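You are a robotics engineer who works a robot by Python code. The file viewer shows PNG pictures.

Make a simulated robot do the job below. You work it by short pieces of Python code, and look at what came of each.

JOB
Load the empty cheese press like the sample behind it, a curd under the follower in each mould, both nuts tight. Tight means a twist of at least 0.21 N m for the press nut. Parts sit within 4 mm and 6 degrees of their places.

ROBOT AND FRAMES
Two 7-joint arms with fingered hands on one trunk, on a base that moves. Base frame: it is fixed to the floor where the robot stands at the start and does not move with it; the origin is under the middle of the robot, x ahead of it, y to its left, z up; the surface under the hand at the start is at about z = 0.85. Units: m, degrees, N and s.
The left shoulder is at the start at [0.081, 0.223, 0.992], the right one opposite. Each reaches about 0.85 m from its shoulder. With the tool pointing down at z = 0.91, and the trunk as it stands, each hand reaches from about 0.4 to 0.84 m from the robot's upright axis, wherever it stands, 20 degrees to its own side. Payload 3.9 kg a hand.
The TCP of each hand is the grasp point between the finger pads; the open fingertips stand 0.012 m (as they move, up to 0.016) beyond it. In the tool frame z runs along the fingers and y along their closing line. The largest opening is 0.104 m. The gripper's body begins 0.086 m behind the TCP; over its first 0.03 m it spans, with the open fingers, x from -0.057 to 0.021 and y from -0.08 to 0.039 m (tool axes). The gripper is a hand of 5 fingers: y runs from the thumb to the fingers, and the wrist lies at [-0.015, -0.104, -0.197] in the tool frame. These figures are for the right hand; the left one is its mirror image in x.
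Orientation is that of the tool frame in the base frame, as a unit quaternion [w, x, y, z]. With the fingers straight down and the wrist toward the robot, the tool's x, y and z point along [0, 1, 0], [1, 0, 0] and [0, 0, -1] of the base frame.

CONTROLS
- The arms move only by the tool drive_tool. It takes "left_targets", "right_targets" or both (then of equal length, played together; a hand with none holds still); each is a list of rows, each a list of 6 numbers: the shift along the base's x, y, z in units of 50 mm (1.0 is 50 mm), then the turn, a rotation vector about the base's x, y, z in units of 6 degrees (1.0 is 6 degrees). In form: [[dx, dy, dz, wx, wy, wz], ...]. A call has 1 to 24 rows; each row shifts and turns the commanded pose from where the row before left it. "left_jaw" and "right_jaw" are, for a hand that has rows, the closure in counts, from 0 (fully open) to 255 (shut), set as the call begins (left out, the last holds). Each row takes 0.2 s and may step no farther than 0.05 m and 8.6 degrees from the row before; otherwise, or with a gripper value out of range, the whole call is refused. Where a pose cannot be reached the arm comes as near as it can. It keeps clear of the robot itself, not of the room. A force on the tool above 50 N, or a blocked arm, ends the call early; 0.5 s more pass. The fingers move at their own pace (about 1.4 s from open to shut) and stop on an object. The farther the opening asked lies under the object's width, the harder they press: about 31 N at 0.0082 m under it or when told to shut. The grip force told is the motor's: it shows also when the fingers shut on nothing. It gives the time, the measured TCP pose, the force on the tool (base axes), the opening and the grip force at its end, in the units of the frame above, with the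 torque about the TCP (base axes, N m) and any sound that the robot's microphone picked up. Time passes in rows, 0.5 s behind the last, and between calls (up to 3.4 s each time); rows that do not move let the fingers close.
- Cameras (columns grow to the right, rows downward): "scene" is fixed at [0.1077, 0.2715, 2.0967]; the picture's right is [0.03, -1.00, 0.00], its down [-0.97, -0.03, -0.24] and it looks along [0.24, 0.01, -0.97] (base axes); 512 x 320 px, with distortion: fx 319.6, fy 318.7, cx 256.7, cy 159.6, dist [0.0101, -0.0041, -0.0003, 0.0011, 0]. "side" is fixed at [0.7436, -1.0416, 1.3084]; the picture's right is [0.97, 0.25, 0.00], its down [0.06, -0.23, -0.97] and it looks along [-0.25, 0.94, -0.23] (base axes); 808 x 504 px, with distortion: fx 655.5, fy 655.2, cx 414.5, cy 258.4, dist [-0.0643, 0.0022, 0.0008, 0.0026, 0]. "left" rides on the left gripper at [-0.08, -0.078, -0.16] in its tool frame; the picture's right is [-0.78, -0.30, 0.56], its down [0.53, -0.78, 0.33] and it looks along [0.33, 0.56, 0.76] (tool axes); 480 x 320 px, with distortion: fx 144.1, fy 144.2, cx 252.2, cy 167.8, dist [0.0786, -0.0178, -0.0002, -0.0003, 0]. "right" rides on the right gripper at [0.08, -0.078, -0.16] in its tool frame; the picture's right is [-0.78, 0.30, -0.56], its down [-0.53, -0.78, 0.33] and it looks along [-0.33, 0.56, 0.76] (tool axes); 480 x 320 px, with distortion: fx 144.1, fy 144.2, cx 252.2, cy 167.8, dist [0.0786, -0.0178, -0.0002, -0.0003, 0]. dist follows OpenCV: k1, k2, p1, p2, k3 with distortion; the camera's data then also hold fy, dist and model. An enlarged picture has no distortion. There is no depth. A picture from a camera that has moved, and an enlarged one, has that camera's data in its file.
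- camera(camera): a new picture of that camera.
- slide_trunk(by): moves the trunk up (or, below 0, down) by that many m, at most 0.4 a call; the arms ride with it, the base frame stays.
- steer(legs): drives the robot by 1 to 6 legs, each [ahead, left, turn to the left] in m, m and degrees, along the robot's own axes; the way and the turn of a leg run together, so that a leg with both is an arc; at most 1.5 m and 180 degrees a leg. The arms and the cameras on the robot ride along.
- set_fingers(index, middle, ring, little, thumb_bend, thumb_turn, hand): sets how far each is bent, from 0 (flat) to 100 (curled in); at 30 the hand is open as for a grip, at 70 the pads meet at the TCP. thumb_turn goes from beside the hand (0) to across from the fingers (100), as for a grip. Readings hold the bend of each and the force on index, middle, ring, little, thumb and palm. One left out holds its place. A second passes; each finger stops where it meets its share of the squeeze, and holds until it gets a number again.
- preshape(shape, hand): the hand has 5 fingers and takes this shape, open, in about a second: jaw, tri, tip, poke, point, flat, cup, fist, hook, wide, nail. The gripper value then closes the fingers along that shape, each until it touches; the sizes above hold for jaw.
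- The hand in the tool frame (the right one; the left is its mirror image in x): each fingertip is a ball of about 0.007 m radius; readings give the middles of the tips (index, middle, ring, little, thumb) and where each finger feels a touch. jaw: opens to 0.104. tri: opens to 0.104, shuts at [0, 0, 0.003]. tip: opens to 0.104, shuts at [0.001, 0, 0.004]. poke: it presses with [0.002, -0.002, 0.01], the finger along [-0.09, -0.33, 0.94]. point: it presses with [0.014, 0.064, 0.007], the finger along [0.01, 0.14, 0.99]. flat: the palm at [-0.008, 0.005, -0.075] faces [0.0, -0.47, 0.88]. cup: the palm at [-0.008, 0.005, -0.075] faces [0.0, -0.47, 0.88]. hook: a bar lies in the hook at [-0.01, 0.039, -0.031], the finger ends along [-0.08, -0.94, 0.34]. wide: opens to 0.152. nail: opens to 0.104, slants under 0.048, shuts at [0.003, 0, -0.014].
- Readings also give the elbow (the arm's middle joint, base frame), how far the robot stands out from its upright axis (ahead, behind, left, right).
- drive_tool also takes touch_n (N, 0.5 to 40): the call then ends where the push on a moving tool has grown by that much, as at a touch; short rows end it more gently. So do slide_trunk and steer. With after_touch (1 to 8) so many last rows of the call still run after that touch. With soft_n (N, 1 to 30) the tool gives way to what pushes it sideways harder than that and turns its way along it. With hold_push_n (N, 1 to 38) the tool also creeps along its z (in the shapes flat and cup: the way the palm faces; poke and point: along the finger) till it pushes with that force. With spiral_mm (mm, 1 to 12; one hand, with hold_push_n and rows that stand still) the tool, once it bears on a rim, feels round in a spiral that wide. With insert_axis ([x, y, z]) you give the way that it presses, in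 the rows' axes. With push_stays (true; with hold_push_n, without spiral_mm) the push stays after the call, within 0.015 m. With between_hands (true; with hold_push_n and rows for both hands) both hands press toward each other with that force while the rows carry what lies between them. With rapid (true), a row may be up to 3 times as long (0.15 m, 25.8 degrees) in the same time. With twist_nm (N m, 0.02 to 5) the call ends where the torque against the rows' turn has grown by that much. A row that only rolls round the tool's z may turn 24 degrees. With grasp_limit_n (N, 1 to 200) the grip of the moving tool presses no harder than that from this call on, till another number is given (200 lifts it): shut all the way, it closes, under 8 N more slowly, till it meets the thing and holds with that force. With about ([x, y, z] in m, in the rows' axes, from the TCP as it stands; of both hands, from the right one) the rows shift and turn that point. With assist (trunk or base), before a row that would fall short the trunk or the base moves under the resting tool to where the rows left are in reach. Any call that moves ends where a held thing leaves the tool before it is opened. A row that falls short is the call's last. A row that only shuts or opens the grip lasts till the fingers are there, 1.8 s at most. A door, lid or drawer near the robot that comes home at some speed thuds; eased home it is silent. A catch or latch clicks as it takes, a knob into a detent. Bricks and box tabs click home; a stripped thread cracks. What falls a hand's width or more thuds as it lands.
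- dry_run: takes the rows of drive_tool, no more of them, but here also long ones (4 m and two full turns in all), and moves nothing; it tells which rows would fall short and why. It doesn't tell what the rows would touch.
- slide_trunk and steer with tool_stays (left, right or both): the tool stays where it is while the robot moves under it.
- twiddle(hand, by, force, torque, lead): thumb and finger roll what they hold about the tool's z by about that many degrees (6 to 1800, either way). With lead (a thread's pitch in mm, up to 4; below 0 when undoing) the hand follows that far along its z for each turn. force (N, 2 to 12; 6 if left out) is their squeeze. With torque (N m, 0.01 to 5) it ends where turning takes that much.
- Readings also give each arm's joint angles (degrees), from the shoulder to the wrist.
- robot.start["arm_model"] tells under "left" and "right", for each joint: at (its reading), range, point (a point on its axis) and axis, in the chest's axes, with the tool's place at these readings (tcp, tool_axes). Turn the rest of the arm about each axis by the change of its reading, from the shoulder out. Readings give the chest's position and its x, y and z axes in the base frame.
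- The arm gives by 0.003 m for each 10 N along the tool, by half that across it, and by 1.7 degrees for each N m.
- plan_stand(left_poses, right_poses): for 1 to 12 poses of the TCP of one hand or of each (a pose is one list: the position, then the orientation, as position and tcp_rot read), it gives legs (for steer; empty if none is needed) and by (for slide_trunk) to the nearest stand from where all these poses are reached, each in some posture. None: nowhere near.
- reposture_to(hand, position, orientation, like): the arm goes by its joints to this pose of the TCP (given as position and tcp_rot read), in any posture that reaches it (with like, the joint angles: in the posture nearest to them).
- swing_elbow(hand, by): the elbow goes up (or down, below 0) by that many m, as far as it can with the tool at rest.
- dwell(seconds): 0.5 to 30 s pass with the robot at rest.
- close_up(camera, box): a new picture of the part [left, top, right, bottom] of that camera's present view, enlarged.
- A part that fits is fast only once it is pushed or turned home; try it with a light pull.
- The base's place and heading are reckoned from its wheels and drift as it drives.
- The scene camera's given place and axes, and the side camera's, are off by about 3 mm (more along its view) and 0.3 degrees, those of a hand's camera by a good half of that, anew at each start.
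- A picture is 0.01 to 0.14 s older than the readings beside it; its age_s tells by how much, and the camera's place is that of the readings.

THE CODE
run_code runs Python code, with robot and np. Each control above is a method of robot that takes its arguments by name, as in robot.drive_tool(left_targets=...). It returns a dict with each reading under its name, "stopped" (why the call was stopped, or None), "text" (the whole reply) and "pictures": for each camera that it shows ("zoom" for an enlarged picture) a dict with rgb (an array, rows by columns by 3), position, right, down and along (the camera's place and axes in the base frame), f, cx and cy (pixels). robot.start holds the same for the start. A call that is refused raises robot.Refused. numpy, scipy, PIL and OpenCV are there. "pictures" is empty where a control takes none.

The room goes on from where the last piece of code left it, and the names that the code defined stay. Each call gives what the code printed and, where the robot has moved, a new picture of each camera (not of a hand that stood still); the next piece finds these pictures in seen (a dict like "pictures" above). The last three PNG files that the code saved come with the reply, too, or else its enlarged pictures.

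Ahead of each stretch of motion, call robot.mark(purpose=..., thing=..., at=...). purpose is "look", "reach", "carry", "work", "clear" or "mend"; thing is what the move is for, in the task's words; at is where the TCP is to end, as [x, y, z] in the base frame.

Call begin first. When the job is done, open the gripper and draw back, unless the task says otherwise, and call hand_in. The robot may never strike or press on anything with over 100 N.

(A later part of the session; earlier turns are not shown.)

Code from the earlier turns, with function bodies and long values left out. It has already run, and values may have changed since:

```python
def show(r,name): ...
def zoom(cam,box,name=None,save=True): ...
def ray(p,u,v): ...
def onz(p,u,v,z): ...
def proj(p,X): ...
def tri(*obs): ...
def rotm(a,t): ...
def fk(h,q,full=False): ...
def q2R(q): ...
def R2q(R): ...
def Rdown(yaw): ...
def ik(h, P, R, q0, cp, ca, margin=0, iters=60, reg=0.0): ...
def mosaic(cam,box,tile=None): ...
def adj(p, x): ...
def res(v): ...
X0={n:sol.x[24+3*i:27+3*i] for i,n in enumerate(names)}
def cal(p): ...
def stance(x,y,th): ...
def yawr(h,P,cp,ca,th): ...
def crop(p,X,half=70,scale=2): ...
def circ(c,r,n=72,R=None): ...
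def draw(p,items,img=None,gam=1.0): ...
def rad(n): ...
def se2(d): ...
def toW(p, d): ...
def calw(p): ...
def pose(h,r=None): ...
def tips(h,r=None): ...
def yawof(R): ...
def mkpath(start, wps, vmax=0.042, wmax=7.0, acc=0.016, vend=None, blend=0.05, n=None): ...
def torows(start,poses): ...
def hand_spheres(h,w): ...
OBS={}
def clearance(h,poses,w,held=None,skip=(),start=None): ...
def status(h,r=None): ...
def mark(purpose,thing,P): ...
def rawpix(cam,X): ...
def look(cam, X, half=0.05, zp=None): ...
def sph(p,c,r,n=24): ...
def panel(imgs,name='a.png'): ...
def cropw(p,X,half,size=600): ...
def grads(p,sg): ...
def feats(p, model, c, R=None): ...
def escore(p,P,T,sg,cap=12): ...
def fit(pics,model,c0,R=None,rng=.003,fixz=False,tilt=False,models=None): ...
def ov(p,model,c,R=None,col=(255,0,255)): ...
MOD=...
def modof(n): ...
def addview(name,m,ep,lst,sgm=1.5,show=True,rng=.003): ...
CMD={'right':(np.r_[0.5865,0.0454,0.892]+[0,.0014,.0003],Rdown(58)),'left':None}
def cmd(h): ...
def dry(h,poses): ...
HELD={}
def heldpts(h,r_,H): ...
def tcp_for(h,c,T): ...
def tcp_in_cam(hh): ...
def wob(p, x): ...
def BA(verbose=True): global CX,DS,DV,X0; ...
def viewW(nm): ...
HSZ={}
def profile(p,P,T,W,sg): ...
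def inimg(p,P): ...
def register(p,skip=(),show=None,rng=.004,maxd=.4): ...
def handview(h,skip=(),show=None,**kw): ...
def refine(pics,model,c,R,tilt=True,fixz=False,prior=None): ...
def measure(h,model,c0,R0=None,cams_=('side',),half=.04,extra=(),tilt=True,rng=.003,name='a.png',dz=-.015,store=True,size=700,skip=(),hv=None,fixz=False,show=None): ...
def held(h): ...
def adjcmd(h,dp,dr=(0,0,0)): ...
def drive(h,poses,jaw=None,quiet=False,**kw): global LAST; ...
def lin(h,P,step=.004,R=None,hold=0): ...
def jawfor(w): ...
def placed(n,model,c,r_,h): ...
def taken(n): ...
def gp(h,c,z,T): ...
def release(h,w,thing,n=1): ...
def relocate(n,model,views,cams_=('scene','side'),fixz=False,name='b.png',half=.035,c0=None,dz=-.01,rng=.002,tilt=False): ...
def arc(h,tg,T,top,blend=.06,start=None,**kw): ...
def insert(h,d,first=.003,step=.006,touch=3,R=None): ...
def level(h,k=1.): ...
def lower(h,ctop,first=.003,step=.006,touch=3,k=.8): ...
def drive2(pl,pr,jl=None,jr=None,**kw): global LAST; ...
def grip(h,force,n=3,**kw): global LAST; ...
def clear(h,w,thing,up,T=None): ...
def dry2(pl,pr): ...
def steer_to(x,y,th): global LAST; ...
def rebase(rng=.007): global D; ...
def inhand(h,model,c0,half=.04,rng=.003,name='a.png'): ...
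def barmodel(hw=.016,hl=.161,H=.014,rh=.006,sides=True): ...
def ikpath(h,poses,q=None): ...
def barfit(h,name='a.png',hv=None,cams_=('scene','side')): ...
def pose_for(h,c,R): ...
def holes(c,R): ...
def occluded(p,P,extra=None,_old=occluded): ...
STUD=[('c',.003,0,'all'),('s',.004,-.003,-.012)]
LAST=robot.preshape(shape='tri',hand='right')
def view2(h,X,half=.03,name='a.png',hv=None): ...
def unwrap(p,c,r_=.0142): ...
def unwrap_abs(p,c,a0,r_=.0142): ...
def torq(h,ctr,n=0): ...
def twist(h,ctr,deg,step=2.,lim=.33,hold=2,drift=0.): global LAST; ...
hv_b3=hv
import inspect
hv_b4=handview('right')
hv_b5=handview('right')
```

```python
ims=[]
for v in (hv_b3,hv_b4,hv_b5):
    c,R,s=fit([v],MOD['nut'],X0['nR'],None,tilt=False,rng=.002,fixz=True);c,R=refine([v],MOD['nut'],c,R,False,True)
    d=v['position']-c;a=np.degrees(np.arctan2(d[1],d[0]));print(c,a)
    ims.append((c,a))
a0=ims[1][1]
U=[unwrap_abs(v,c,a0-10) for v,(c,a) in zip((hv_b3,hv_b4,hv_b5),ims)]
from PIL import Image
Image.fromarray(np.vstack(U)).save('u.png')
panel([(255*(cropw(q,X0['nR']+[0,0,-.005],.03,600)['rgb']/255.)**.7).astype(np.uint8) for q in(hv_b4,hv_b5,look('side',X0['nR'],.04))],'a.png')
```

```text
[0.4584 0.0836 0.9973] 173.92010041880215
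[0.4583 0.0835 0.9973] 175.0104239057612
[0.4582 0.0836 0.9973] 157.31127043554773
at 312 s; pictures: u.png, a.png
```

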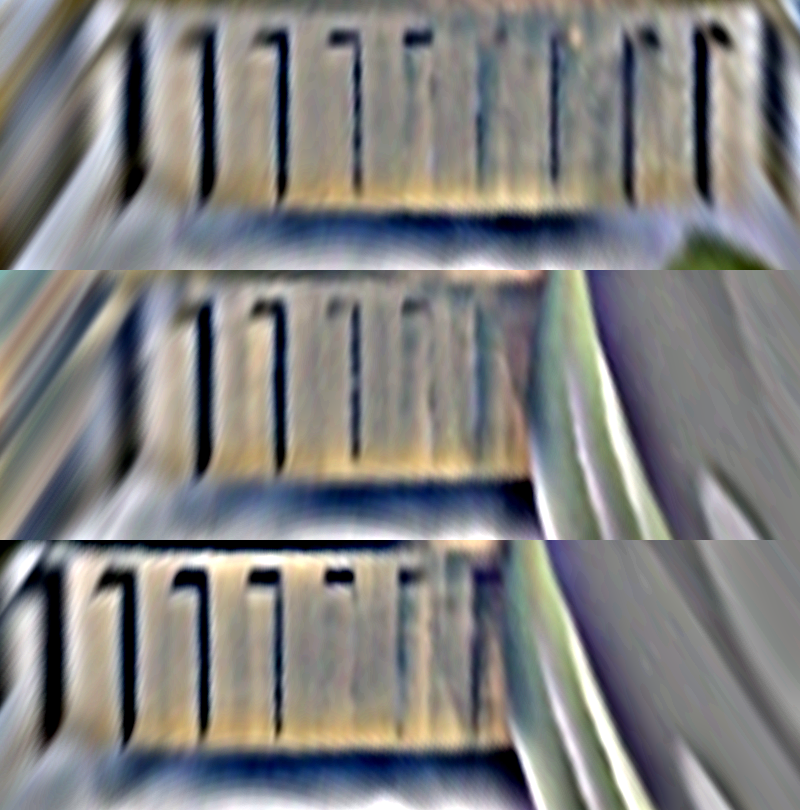

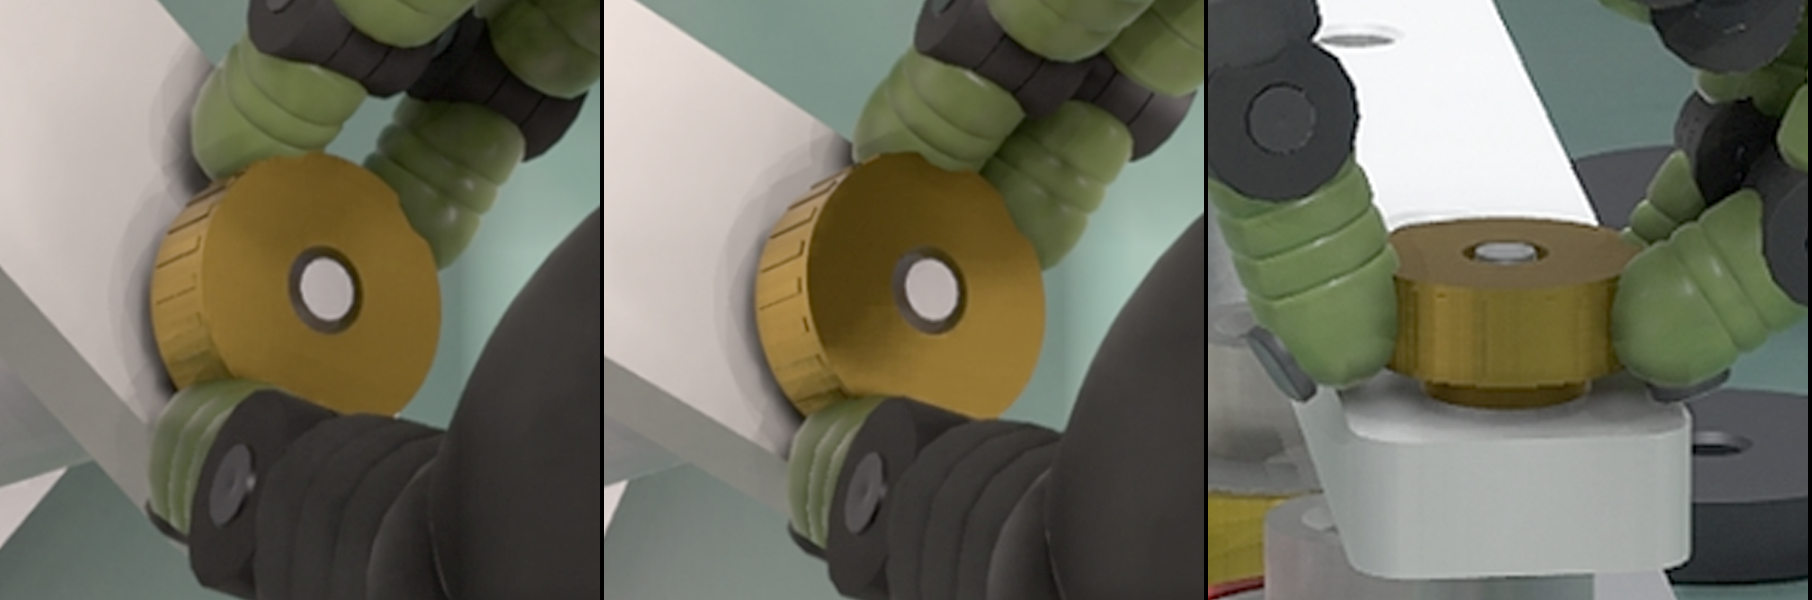

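```python
for i in range(5):
    r=robot.dwell(seconds=.5);LAST=r
    print(r['time_s'],r['right_ft_torque'],r['right_contact_force'],r.get('right_mean force'),r['right_finger forces'],r['right_grip_width'],r['right_fingertips'][0],r['right_fingertips'][4])
print(r['text'])
```

```text
312.6 [0.0, -0.04, 0.09] [1.7, -9.7, -0.7] [2.04, -9.13, 0.02] [22.9, 7.2, 0.1, 0.0, 28.7, 0.0] 0.0154 [0.0006, 0.0159, 0.0039] [0.0012, -0.0183, 0.0026]
313.1 [0.0, -0.04, -0.03] [-1.5, -8.6, 0.8] [1.75, -10.55, 0.38] [17.8, 16.6, 0.0, 0.1, 28.2, 0.0] 0.0122 [0.0152, 0.0153, 0.0043] [0.0007, -0.0178, 0.003]
313.6 [0.06, -0.03, 0.04] [-0.6, -5.9, 0.0] [0.11, -7.16, 0.17] [21.5, 14.3, 0.1, 0.0, 31.1, 0.0] 0.0149 [0.0049, 0.0168, 0.0041] [-0.0023, -0.0177, 0.0031]
314.1 [0.02, -0.04, 0.03] [0.9, -6.2, 0.4] [0.57, -6.5, 0.02] [21.5, 14.4, 0.0, 0.0, 31.1, 0.1] 0.015 [0.0049, 0.0168, 0.0041] [-0.0023, -0.0177, 0.0031]
314.7 [0.03, -0.04, 0.03] [0.6, -5.8, 0.3] [0.42, -6.28, 0.17] [21.6, 14.3, 0.0, 0.0, 30.9, 0.0] 0.015 [0.0049, 0.0168, 0.0041] [-0.0006, -0.0181, 0.0027]
time_s: 314.7
left_position: [0.1479, 0.5178, 0.8649]
left_tcp_rot: [0.0, 0.757, 0.654, -0.001]
left_contact_force: [0.2, 0.1, -0.2]
left_mean force: [0.1, -0.14, 0.09]
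left_ft_torque: [-0.02, 0.03, 0.02]
left_grip_width: 0.0199
left_grasp_force: 8.8
left_shape: tip
left_bend: [61.0, 100.0, 100.0, 100.0, 62.0, 100.0]
left_finger forces: [8.2, 0.0, 0.0, 0.0, 8.2, 0.0]
left_fingertips: [[0.0005, 0.0176, 0.0038], [0.0078, -0.0015, -0.0581], [0.0247, -0.0045, -0.0663], [0.0369, -0.0049, -0.0713], [0.0004, -0.02, 0.0037]]
left_touch: [[0.0, 0.0123, 0.0053], -, -, -, [0.0014, -0.0137, 0.0024]]
left_joint angles: [92.5, 99.7, -116.4, 120.9, 82.0, -31.6, -9.3]
left_elbow: [-0.2331, 0.545, 1.1796]
right_position: [0.4606, 0.0798, 0.9934]
right_tcp_rot: [0.003, 0.564, 0.826, 0.004]
right_contact_force: [0.6, -5.8, 0.3]
right_mean force: [0.42, -6.28, 0.17]
right_ft_torque: [0.03, -0.04, 0.03]
right_grip_width: 0.015
right_grasp_force: 30.7
right_shape: tri
right_bend: [62.0, 67.0, 100.0, 100.0, 62.0, 100.0]
right_finger forces: [21.6, 14.3, 0.0, 0.0, 30.9, 0.0]
right_fingertips: [[0.0049, 0.0168, 0.0041], [-0.01, 0.0125, 0.0014], [-0.0242, -0.0042, -0.0652], [-0.0372, -0.0068, -0.0701], [-0.0006, -0.0181, 0.0027]]
right_touch: [[0.004, 0.0132, 0.0035], [-0.0067, 0.0107, 0.0015], -, -, [-0.0008, -0.0125, 0.0033]]
right_joint angles: [92.5, 43.8, -90.4, 120.0, 54.0, -81.0, 78.6]
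right_elbow: [0.3845, -0.2748, 1.1927]
trunk travel left (down, up): [-0.306, 0.085]
robot x, y, heading: [-0.0225, 0.0404, 20.8]
stands out: [0.519, 0.366, 0.614, 0.498]
chest position: [-0.0397, 0.03, 1.1895]
chest axes: [[0.935, 0.3534, -0.0294], [-0.3536, 0.9354, 0.0], [0.0275, 0.0104, 0.9996]]
at 315 s; pictures: scene, side
```

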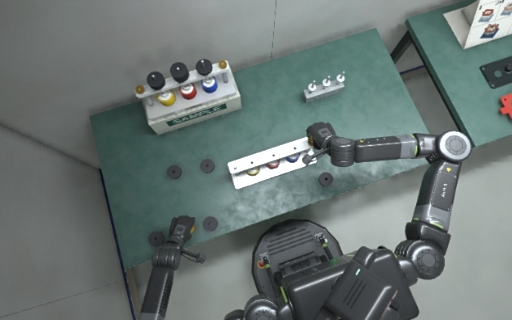

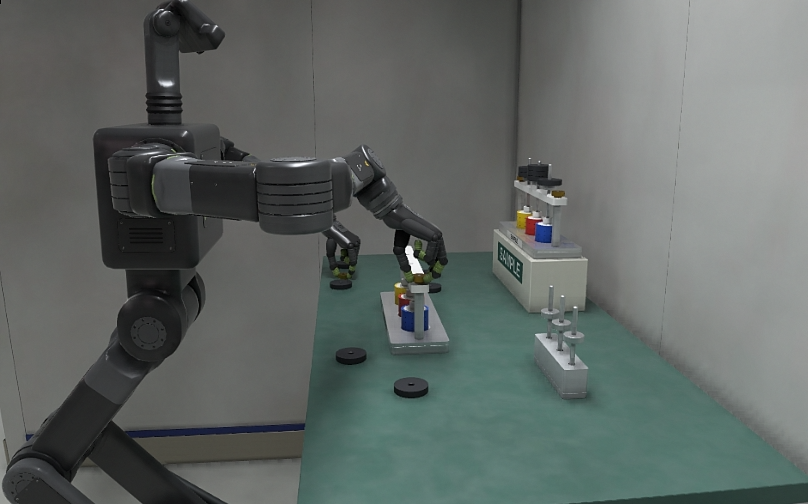

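```python
hv_b6=handview('right')
v=hv_b6;c,R,s=fit([v],MOD['nut'],X0['nR'],None,tilt=False,rng=.002,fixz=True);c6,R=refine([v],MOD['nut'],c,R,False,True)
P,T=cmd('right');print(c6,'nut in tool',(T.T@(c6-P)*1000).round(1), (v['tcp'][1].T@(c6-v['tcp'][0])*1000).round(1))
twist('right',X0['nR'],12,step=3,lim=.27,drift=-.0007)
print(LAST['right_touch'],LAST['right_grip_width'])
hv_b7=handview('right')
v=hv_b7;c,R,s=fit([v],MOD['nut'],X0['nR'],None,tilt=False,rng=.002,fixz=True);c7,R=refine([v],MOD['nut'],c,R,False,True)
U=[unwrap_abs(v,c,a0-25) for v,c in ((hv_b5,ims[2][0]),(hv_b6,c6),(hv_b7,c7))]
Image.fromarray(np.vstack(U)).save('u.png')
panel([(255*(cropw(q,X0['nR']+[0,0,-.005],.03,600)['rgb']/255.)**.7).astype(np.uint8) for q in(hv_b6,hv_b7,look('side',X0['nR'],.04))],'a.png')
```

```text
reg [-0.09 -0.23  1.36  0.05 -0.04  0.03] inl 729/808 {'plate': 1.0, 'postR': 0.7, 'w1': 1.0, 'w2': 1.0, 'blue': 1.0, 'folB': 0.9, 'red': 1.0, 'yellow': 1.0, 'folR': 0.9, 'folY': 0.5, 'bar': 0.9, 'nutR': 0.8}
  tcp-cmd mm [ 0.  -1.5 -0.3] [ 0.43 -0.28 -0.25]  read-cmd [-0.3 -1.5 -1.8] [ 0.19 -0.54 -0.31]
[0.4583 0.0836 0.9973] nut in tool [ 1.7 -0.9 -2.1] [ 3.1 -0.4 -2.4]
right t 316.3 stop None P [0.4607 0.0775 0.9942] yaw 9.6 z [ 0.012 -0.002 -1.   ] F [0.0, -10.6, 0.3] T [-0.02, -0.03, 0.02] w 0.0152 g 31.3 [21.9, 5.5, 0.0, 0.0, 28.0, 0.0]
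  q [92.2, 40.0, -90.2, 119.3, 52.9, -90.7, 90.6] elbow [0.3927, -0.2527, 1.191] tips [[0.0026, 0.0167, 0.0036], [-0.0098, 0.0098, 0.0011], [-0.0013, -0.0161, 0.0023]]
   left_mean force: [0.08, 0.13, -0.11]
   left_touch: [[0.0003, 0.0131, 0.0037], -, -, -, [-0.0006, -0.0141, 0.0031]]
   right_mean force: [0.0, -9.85, -0.1]
   right_touch: [[0.0032, 0.0135, 0.0042], [-0.0056, 0.0074, 0.0016], -, -, [0.0009, -0.0119, 0.0022]]
   right joints allow a turn about the tool's z of: [120.0, -240.0]
twist about the nut -0.002
[[0.0032, 0.0135, 0.0042], [-0.0056, 0.0074, 0.0016], None, None, [0.0009, -0.0119, 0.0022]] 0.0152
reg [-0.36  0.22  0.13  0.12 -0.02  0.  ] inl 604/651 {'plate': 1.0, 'postR': 0.7, 'w1': 1.0, 'w2': 1.0, 'pl1': 0.9, 'blue': 1.0, 'folB': 0.9, 'red': 1.0, 'folR': 1.0, 'bar': 0.9, 'nutR': 0.9}
  tcp-cmd mm [-0.2 -4.8 -0.5] [ 0.03 -0.55 -0.48]  read-cmd [ 1.1 -3.9 -1. ] [-0.1  -0.66 -0.41]
at 316 s; pictures: scene, right, side, u.png, a.png
```

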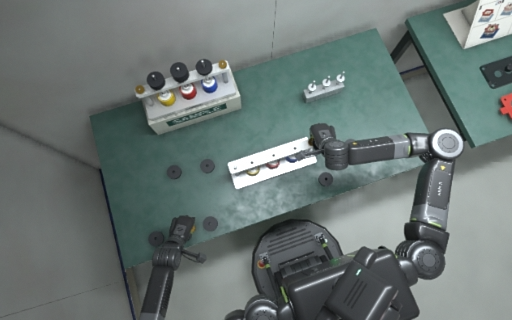

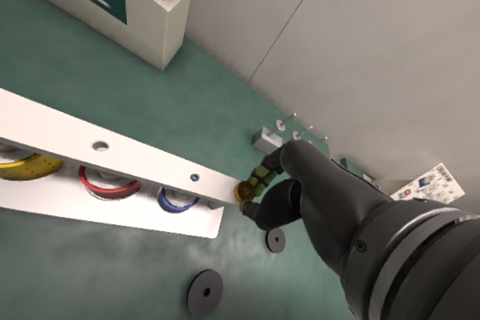

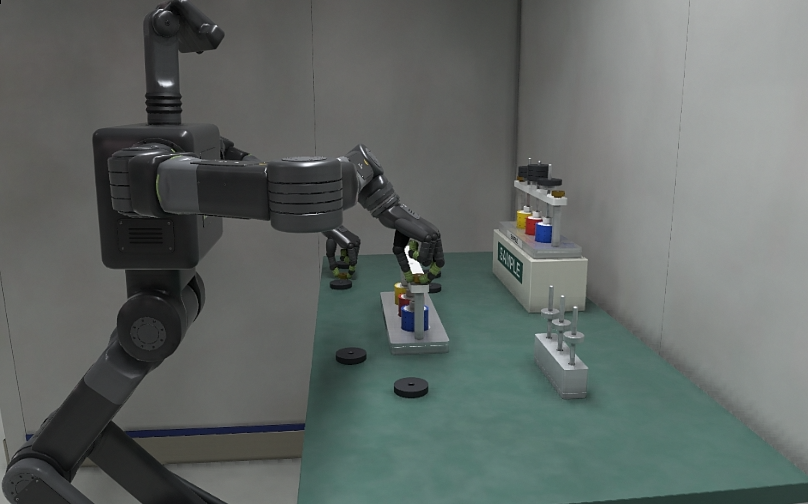

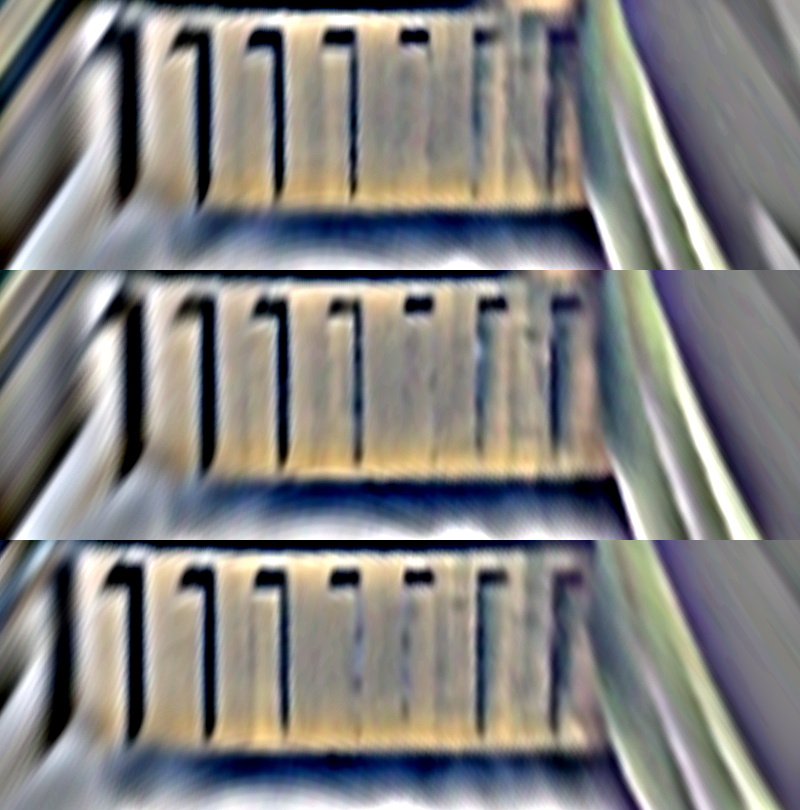

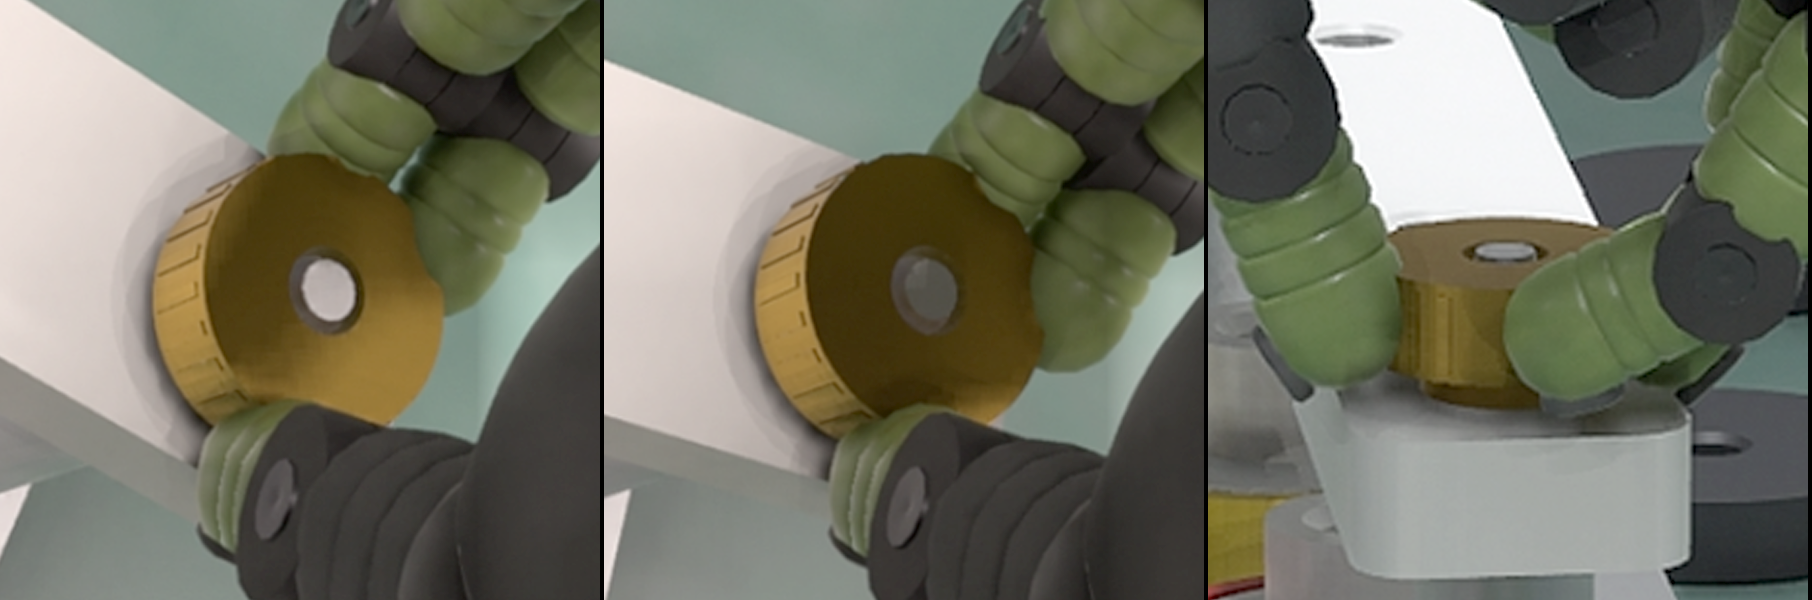

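```python
release('right',.046,'right nut',n=2)
status('right')
h='left';print(HELD[h],HSZ[h],cmd(h)[0],yawof(cmd(h)[1]))
for yaw in (30,20,10,0):
    T=Rdown(yaw);tg=tcp_for(h,X0['postL']+[0,0,.0139+.0035],T)
    pp=arc(h,tg,T,1.04)
    print(yaw,len(pp));dry(h,pp)
    print(clearance(h,pp,.02,heldpts(h,.0142,.014),skip=('nut2',)))
print(list(OBS.keys()) if isinstance(OBS,dict) else OBS)
```

```text
opened 0.0466 [0.1, 0.0, 0.1, 0.0, 0.0, 0.0] [0.5, 0.0, 0.5] []
right t 318.6 stop None P [0.4586 0.08   0.9934] yaw 9.6 z [ 0.012 -0.002 -1.   ] F [0.5, 0.0, 0.5] T [-0.02, 0.01, 0.02] w 0.0466 g 0.1 [0.1, 0.0, 0.1, 0.0, 0.0, 0.0]
  q [92.2, 40.0, -90.2, 119.4, 52.8, -90.7, 90.7] elbow [0.3902, -0.2568, 1.1896] tips [[0.0075, 0.0307, 0.0043], [-0.008, 0.0298, 0.0036], [-0.0001, -0.0308, 0.0031]]
   left_mean force: [0.02, -0.21, 0.06]
   left_touch: [[0.0, 0.0133, 0.0039], -, -, -, [0.0006, -0.0139, 0.0037]]
   right_mean force: [0.06, -4.14, 0.4]
   right joints allow a turn about the tool's z of: [120.0, -240.0]
(array([-0.0007, -0.0022, -0.001 ]), array([[ 0.1387,  0.9903,  0.0129],
       [ 0.9903, -0.1388,  0.0051],
       [ 0.0069,  0.0121, -0.9999]])) (0.014, 0.014) [0.1451 0.5179 0.8648] -8.000000000000002
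30 14
dry 14 every row is in reach
[('postL', (0.0093, 12, 0)), ('table', (0.016, 0, 0)), ('bar', (0.0162, 12, 0)), ('w6', (0.0254, 0, 5))]
20 14
dry 14 every row is in reach
[('postL', (0.0093, 12, 0)), ('table', (0.0156, 0, 0)), ('bar', (0.0162, 12, 0)), ('w6', (0.0252, 0, 5))]
10 14
dry 14 every row is in reach
[('postL', (0.0093, 12, 0)), ('table', (0.0156, 0, 0)), ('bar', (0.0162, 12, 0)), ('w6', (0.0252, 0, 5))]
0 14
dry 14 every row is in reach
[('postL', (0.0093, 12, 0)), ('table', (0.0156, 0, 0)), ('bar', (0.0162, 12, 0)), ('w6', (0.0252, 0, 5))]
['fl1', 'fl2', 'fl3', 'pl1', 'pl2', 'pl3', 'postL', 'postLsh', 'postR', 'postRsh', 'splL', 'splM', 'splR', 'w1', 'w2', 'w3', 'w4', 'w5', 'w6', 'blue', 'folB', 'red', 'yellow', 'folR', 'folY', 'nutR']
at 319 s; pictures: scene, right, side
```

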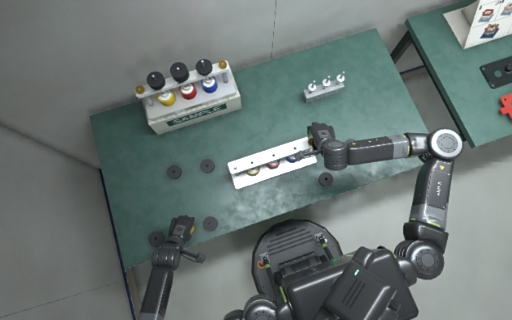

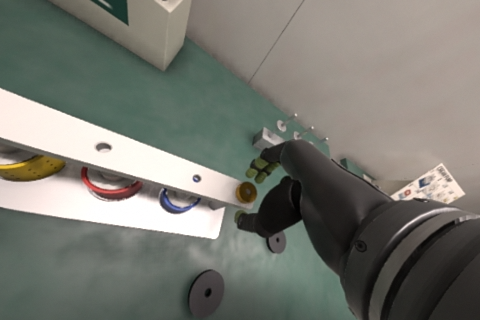

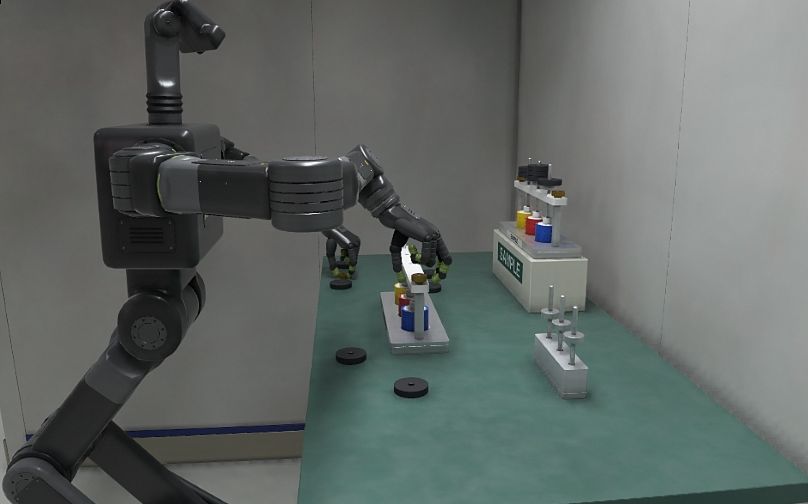

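```python
h='left';T=Rdown(20);tg=tcp_for(h,X0['postL']+[0,0,.0139+.004],T)
pp=arc(h,tg,T,1.045)
mark('carry','left nut',tg)
drive(h,pp)
c,R,ps=measure(h,MOD['nut'],held(h)[0],held(h)[1],extra=[(STUD,X0['postL'])],dz=-.012,half=.03)
print('offset mm',((c-X0['postL'])*1000).round(1))
```

```text
left t 322.4 stop None P [0.3554 0.3565 1.0139] yaw 19.8 z [-0.001 -0.004 -1.   ] F [0.6, -1.0, -0.5] T [0.03, 0.02, -0.02] w 0.0211 g 9.2 [8.5, 0.1, 0.1, 0.0, 8.4, 0.0]
  q [98.8, 49.9, -93.9, 120.9, 59.6, -76.9, 74.0] elbow [0.0415, 0.5516, 1.2166] tips [[0.0005, 0.0176, 0.0038], [0.0078, -0.0015, -0.0581], [0.0012, -0.0189, 0.0037]]
   left_touch: [[0.0005, 0.0131, 0.0035], -, -, -, [0.0008, -0.0139, 0.0031]]
   left joints allow a turn about the tool's z of: [220.0, -130.0]
  err mm [-1.2  1.  -0.2]
reg [ 1.98  0.21 -0.35 -0.05  0.17 -0.03] inl 521/580 {'plate': 1.0, 'postL': 0.6, 'w6': 0.9, 'blue': 1.0, 'folB': 1.0, 'red': 1.0, 'yellow': 1.0, 'folR': 0.9, 'folY': 0.6, 'bar': 0.9}
  tcp-cmd mm [-0.3  0.8 -0.4] [-0.13  0.08 -0.29]  read-cmd [-1.2  1.  -0.2] [-0.25  0.04 -0.19]
fit [0.3541 0.3556 1.015 ] d mm [-0.6  1.5 -0.1] axis deg [0.8 2.5] scores [1.61, 0.41]
  in tool [ 1.  -2.3 -0.9]
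offset mm [-0.6  1.5 17.8]
at 322 s; pictures: scene, left, side, a.png
```

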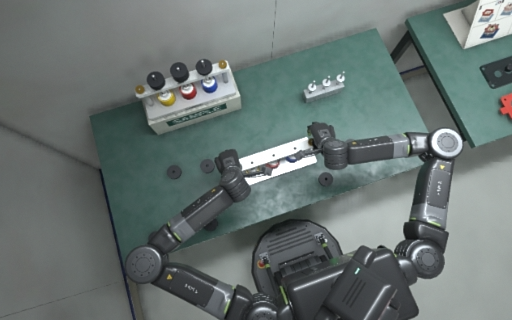

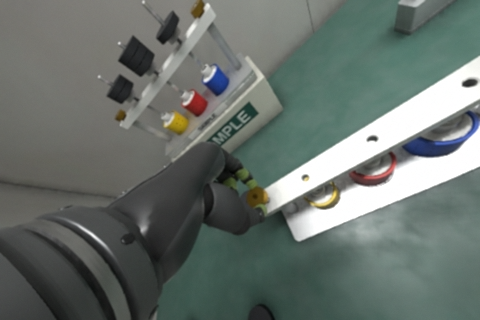

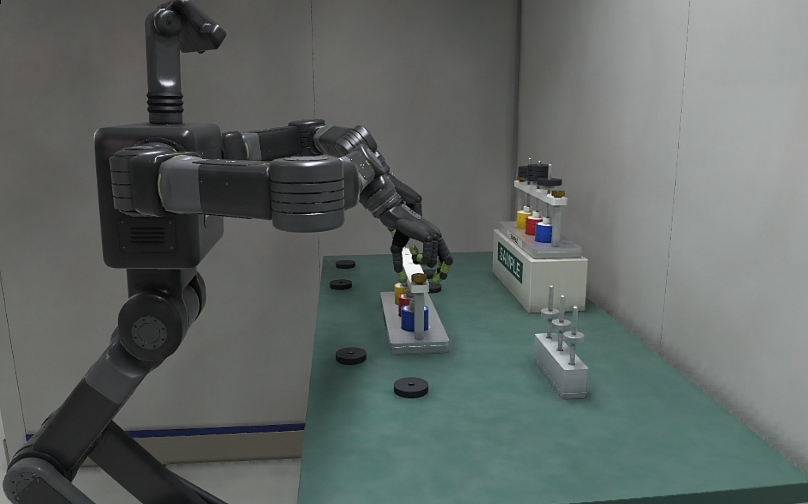

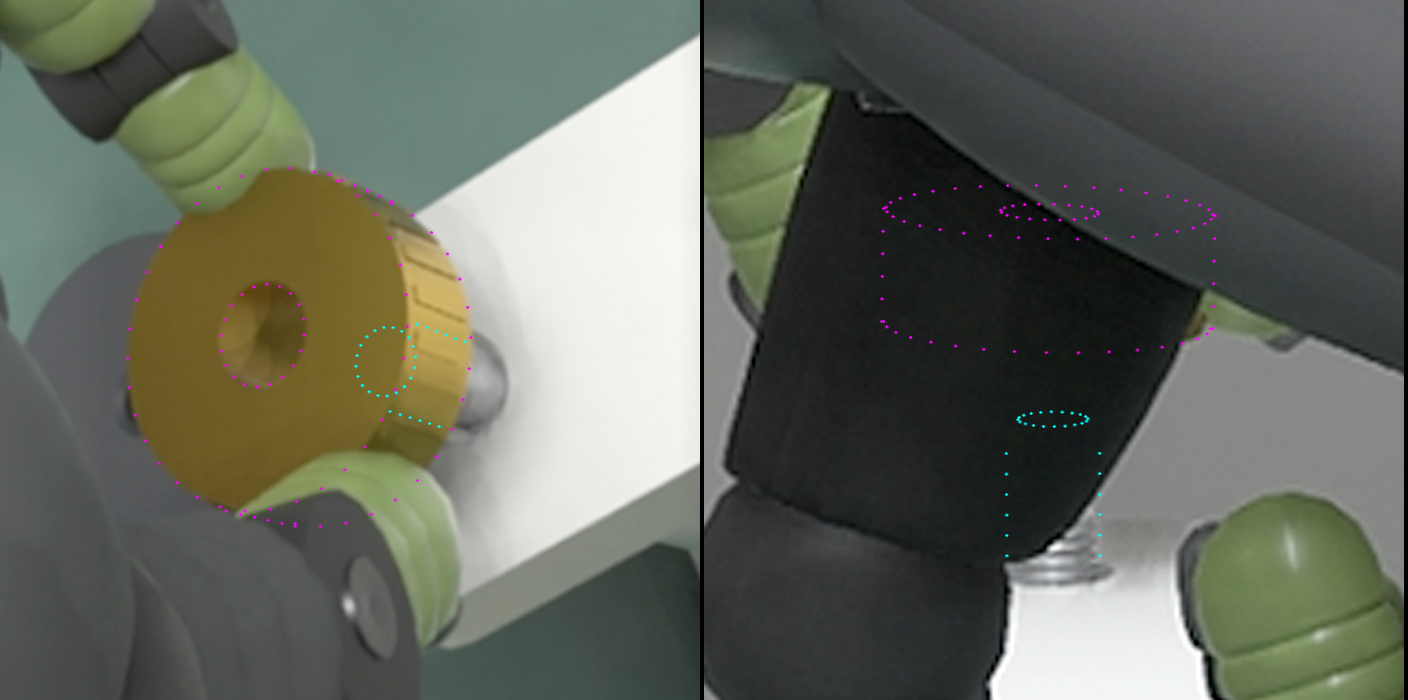

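```python
h='left';d=np.array([.0007,-.0012,1.0010-1.0149])
mark('carry','left nut',cmd(h)[0]+d)
insert(h,d,first=.002,step=.004,touch=2.5)
c,R,ps=measure(h,MOD['nut'],held(h)[0],None,extra=[(STUD,X0['postL'])],dz=-.008,half=.03,cams_=())
print('offset mm',((c-X0['postL'])*1000).round(1))
panel([(255*(cropw(q,X0['postL'],.03,600)['rgb']/255.)**.7).astype(np.uint8) for q in(ps[0],look('side',X0['postL'],.04))],'b.png')
```

```text
left t 324.1 stop stopped in row 4 (left hand): the force on the tool changed by as much as was asked; the commanded pose now lies on the row's line, as far along as the tool got P [0.3559 0.3537 1.0007] yaw 19.8 z [-0.001 -0.004 -1.   ] F [0.6, 1.0, 0.4] T [0.02, -0.06, 0.01] w 0.0212 g 9.0 [9.4, 0.1, 0.0, 0.0, 8.2, 0.1]
  q [97.9, 49.4, -95.7, 120.8, 57.5, -75.6, 75.5] elbow [0.0435, 0.5551, 1.2122] tips [[0.0005, 0.0176, 0.0038], [0.0078, -0.0015, -0.0581], [-0.0009, -0.0189, 0.0028]]
   left_touch: [[0.0, 0.0125, 0.0042], -, -, -, [0.0019, -0.0138, 0.0029]]
   left joints allow a turn about the tool's z of: [220.0, -110.0]
   stopped in row 4 (left hand): the force on the tool changed by as much as was asked; the commanded pose now lies on the row's line, as far along as the tool got
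  err mm [-1.4 -0.6  0.5]
reg [-0.26  1.18 -0.5  -0.02  0.2  -0.02] inl 501/586 {'plate': 1.0, 'postL': 0.6, 'w3': 0.2, 'w6': 0.7, 'blue': 1.0, 'folB': 0.9, 'red': 1.0, 'yellow': 1.0, 'folR': 0.9, 'folY': 0.5, 'bar': 0.9}
  tcp-cmd mm [-0.3  0.5  0.2] [-0.08  0.04 -0.26]  read-cmd [-1.4 -0.6  0. ] [-0.25  0.04 -0.19]
fit [0.3553 0.3546 1.0011] d mm [ 0.4  0.2 -0.4] axis deg [-0.9  0.4] scores [1.78]
  in tool [ 1.  -1.8 -0.5]
offset mm [0.5 0.5 3.9]
at 324 s; pictures: scene, left, side, a.png, b.png
```

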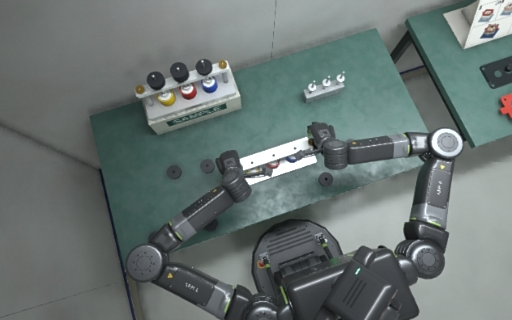

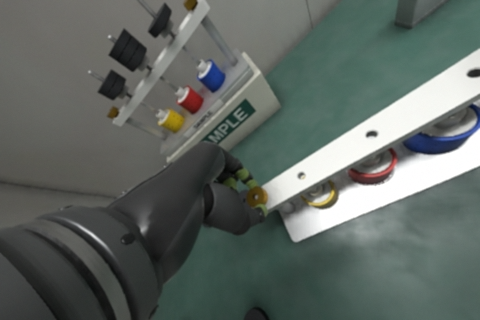

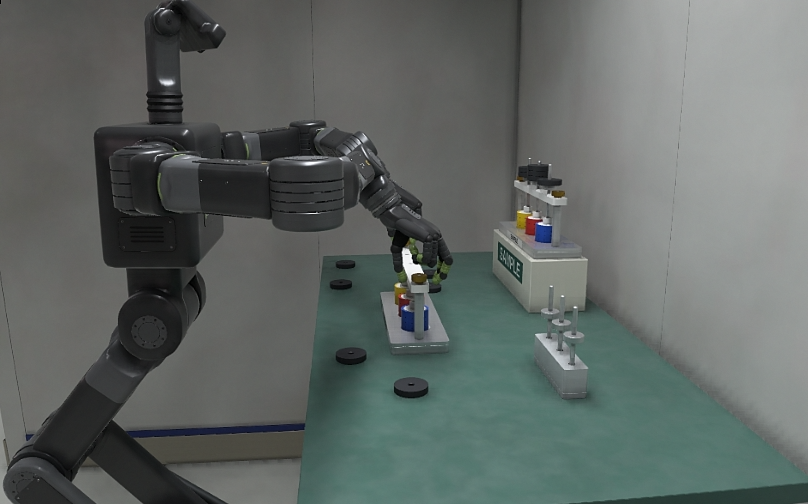

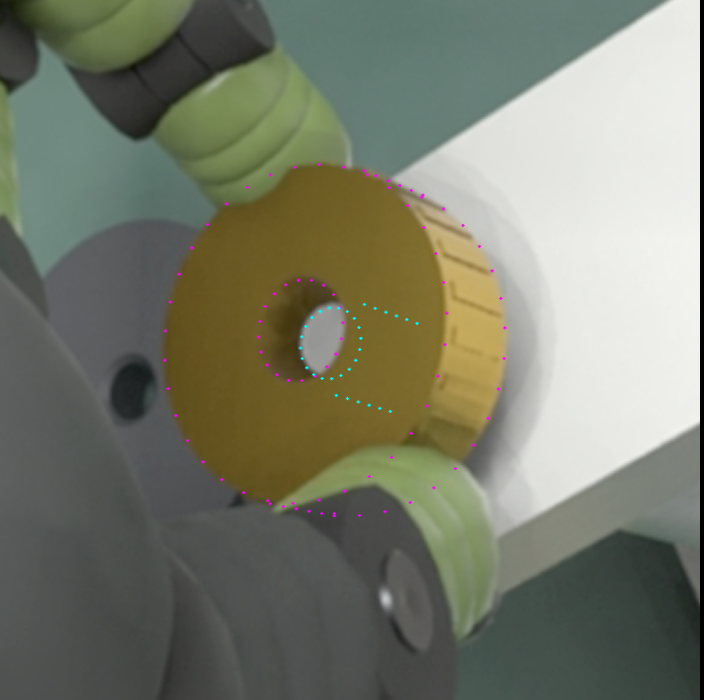

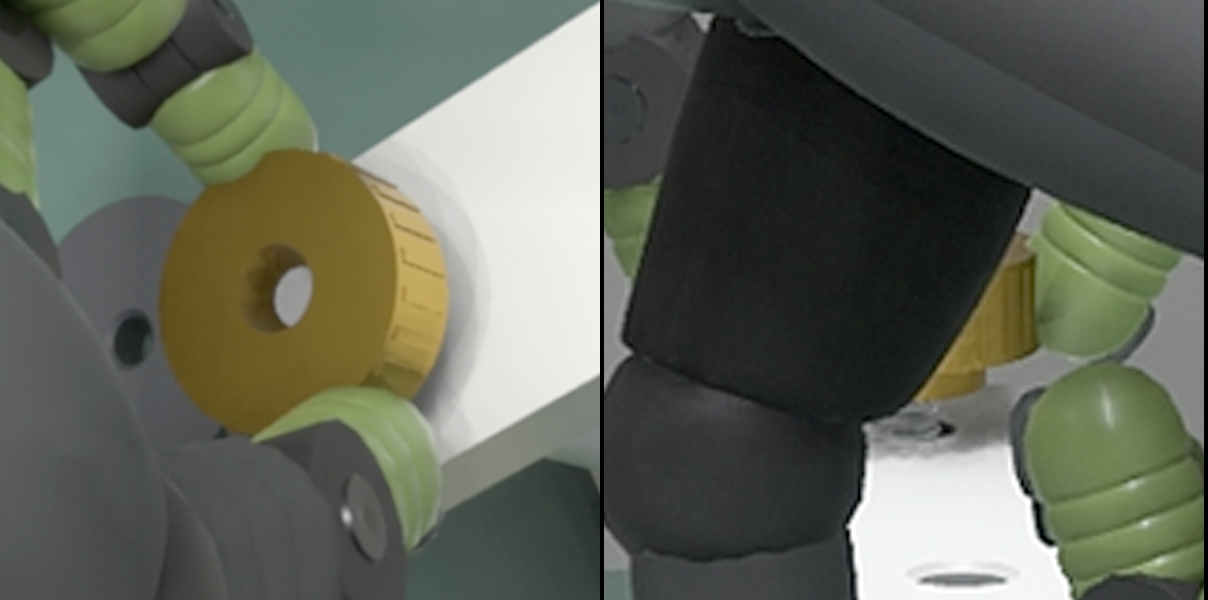

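```python
h='left';P0,T0=cmd(h)
mark('work','left nut',P0+[0,0,-.006])
LAST=robot.twiddle(hand=h,by=1200,force=6,torque=.1,lead=1.85);status(h)
```

```text
left t 383.4 stop None P [0.3556 0.3544 0.9954] yaw 19.8 z [-0.001 -0.004 -1.   ] F [0.4, -0.2, 0.6] T [-0.04, 0.0, -0.04] w 0.0233 g 0.1 [0.0, 0.0, 0.0, 0.0, 0.0, 0.0]
  q [97.2, 49.5, -96.0, 120.8, 56.7, -75.2, 75.7] elbow [0.0466, 0.554, 1.2102] tips [[-0.0076, 0.0201, 0.0042], [0.0078, -0.0024, -0.0518], [0.0087, -0.0205, 0.0036]]
   fingers rolled: 1139.0
   strokes: 30
at 384 s; pictures: scene, left, side
```

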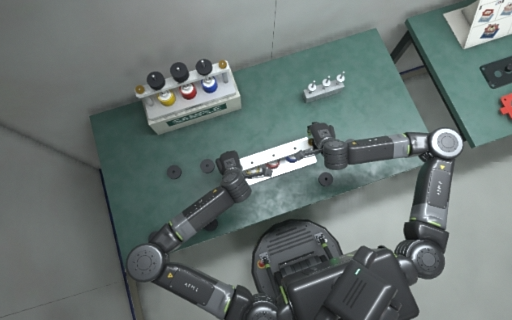

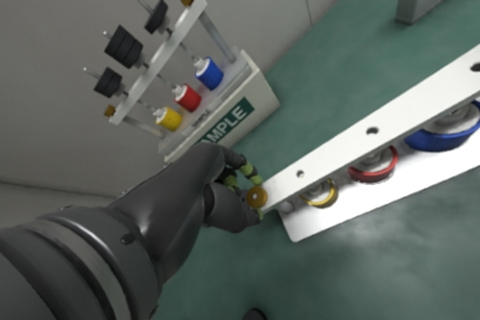

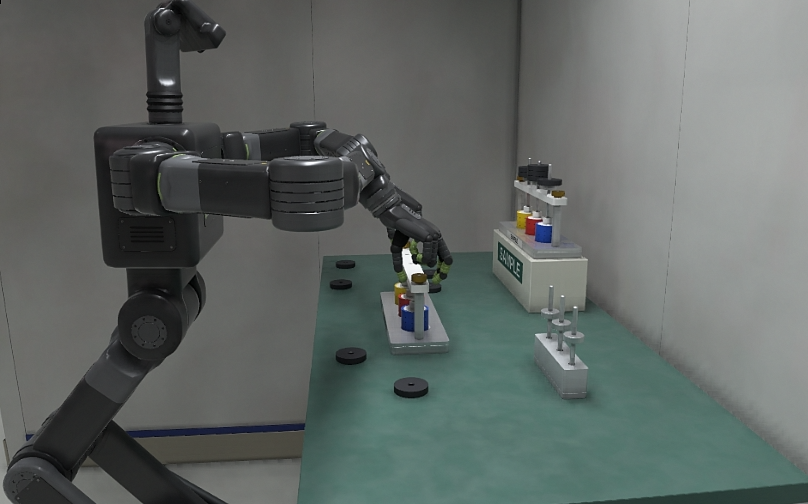

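```python
h='left';CMD[h]=(P0+[0,0,-1139/360*.00185],T0)
hl1=handview(h)
def nutz(v,xy):
    best=[]
    for z in np.arange(.996,1.003,.0001):
        c=np.r_[xy[:2],z];best.append((escore(v,*feats(v,MOD['nut'],c,np.eye(3)),1.2),z))
    return max(best)
c,R,ps=measure(h,MOD['nut'],X0['postL']+[0,0,.0008],None,extra=[(STUD,X0['postL'])],dz=-.008,half=.03,cams_=(),hv=hl1,tilt=False)
print(nutz(hl1,X0['postL']))
panel([(255*(cropw(q,X0['postL']+[0,0,-.006],.025,700)['rgb']/255.)**.7).astype(np.uint8) for q in(hl1,look('side',X0['postL'],.04))],'b.png')
```

```text
reg [-1.4   0.6  -0.39  0.04  0.05 -0.04] inl 495/589 {'plate': 1.0, 'postL': 0.7, 'w3': 0.2, 'w6': 0.9, 'blue': 1.0, 'folB': 0.9, 'red': 1.0, 'yellow': 1.0, 'folR': 0.9, 'folY': 0.4, 'bar': 1.0}
  tcp-cmd mm [-0.7  0.8  0.2] [-0.13  0.04 -0.26]  read-cmd [-1.7  0.1  0.6] [-0.25  0.04 -0.19]
fit [0.3551 0.3545 0.9962] d mm [ 0.4  0.4 -1.8] axis deg [0. 0.] scores [1.96]
  in tool [ 1.  -1.9 -1.4]
(np.float64(1.8223042657771034), np.float64(0.9969999999999999))
at 384 s; pictures: a.png, b.png
```

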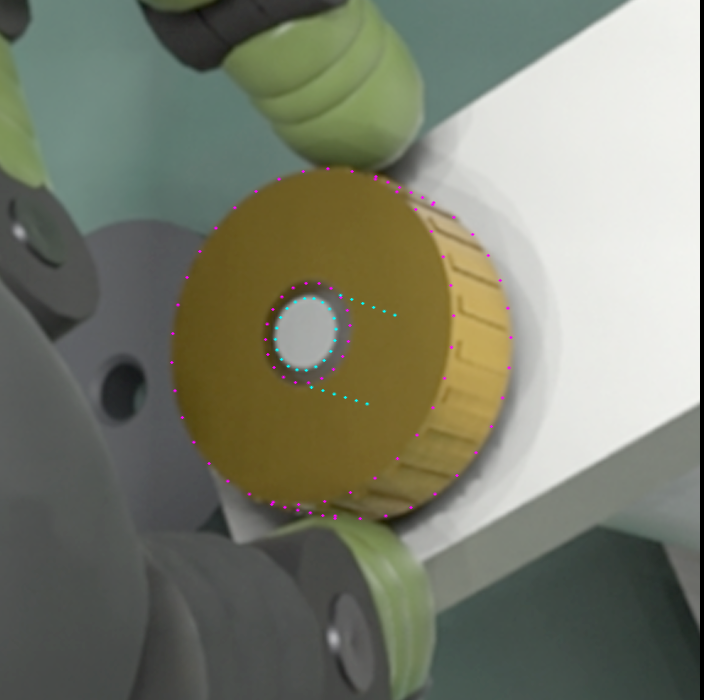

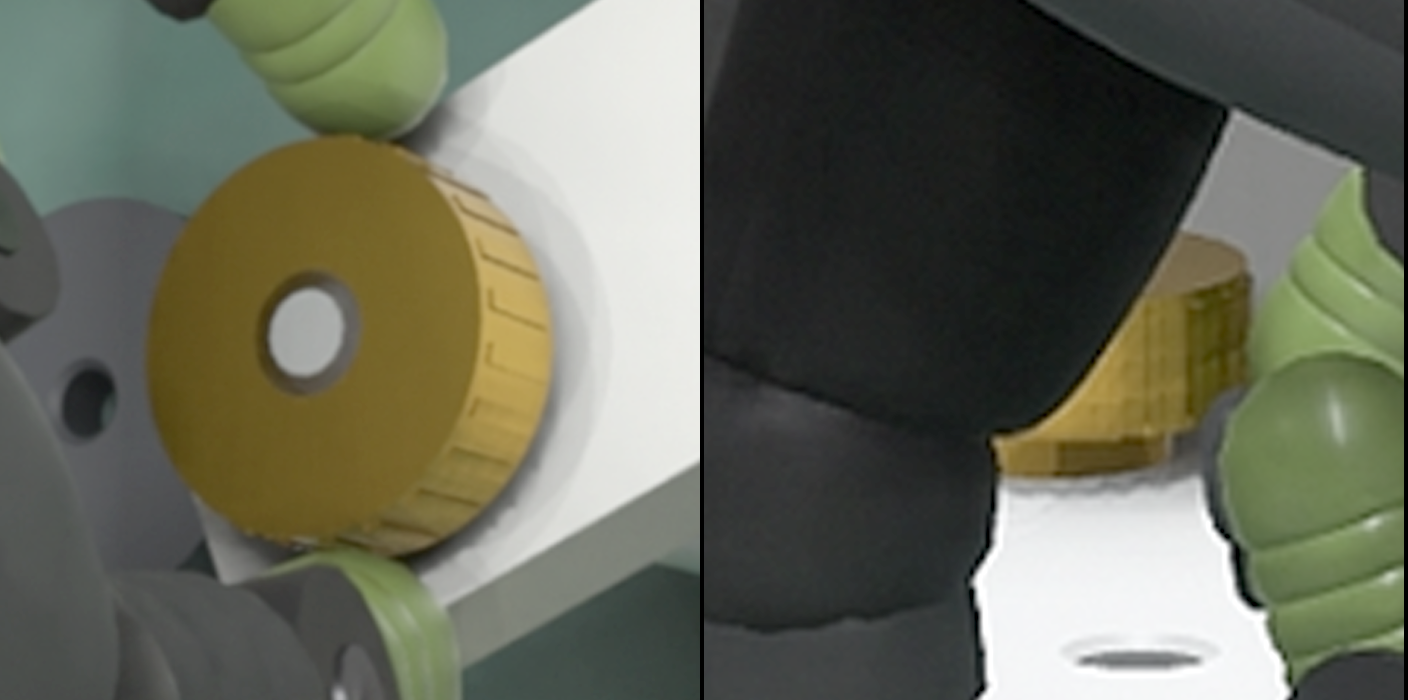

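```python
h='left'
mark('work','left nut',cmd(h)[0])
LAST=robot.twiddle(hand=h,by=400,force=12,torque=.15);status(h)
hl2=handview(h)
print(nutz(hl2,X0['postL']))
def nutc(v,c0):
    c,R,s=fit([v],MOD['nut'],c0,None,tilt=False,rng=.002,fixz=True);return refine([v],MOD['nut'],c,R,False,True)[0]
X0['nL']=np.r_[X0['postL'][:2],.9971]
d=hl1['position']-X0['nL'];aL=np.degrees(np.arctan2(d[1],d[0]))
Image.fromarray(np.vstack([unwrap_abs(v,nutc(v,X0['nL']),aL) for v in (hl1,hl2)])).save('u.png')
panel([(255*(cropw(q,X0['postL']+[0,0,-.006],.025,700)['rgb']/255.)**.7).astype(np.uint8) for q in(hl2,look('side',X0['postL'],.04))],'b.png')
```

```text
left t 416.8 stop the twist at the wrist rose to the torque asked for P [0.3546 0.3552 0.9955] yaw 20.5 z [-0.006 -0.001 -1.   ] F [0.3, -0.1, -0.7] T [-0.02, 0.03, -0.01] w 0.0434 g 0.1 [0.0, 0.0, 0.1, 0.1, 0.1, 0.0]
  q [96.6, 49.4, -95.1, 120.9, 56.5, -76.5, 76.1] elbow [0.0474, 0.554, 1.2078] tips [[0.0001, 0.0287, 0.0039], [0.0094, -0.004, -0.0468], [-0.0002, -0.0302, 0.0033]]
   fingers rolled: 313.0
   strokes: 10
   stopped: the twist at the wrist rose to the torque asked for
reg [ 0.29  1.96 -0.99 -0.09  0.21 -0.12] inl 519/623 {'plate': 1.0, 'postL': 0.7, 'w3': 0.3, 'w6': 0.9, 'blue': 0.9, 'folB': 0.9, 'red': 0.9, 'yellow': 0.9, 'folR': 0.9, 'folY': 0.5, 'bar': 1.0}
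  tcp-cmd mm [-1.9  2.3  0.4] [0.07 0.3  0.49]  read-cmd [-2.7  0.9  0.7] [-0.06  0.32  0.55]
(np.float64(2.0168782316021616), np.float64(0.9971999999999999))
at 417 s; pictures: scene, left, side, u.png, b.png
```

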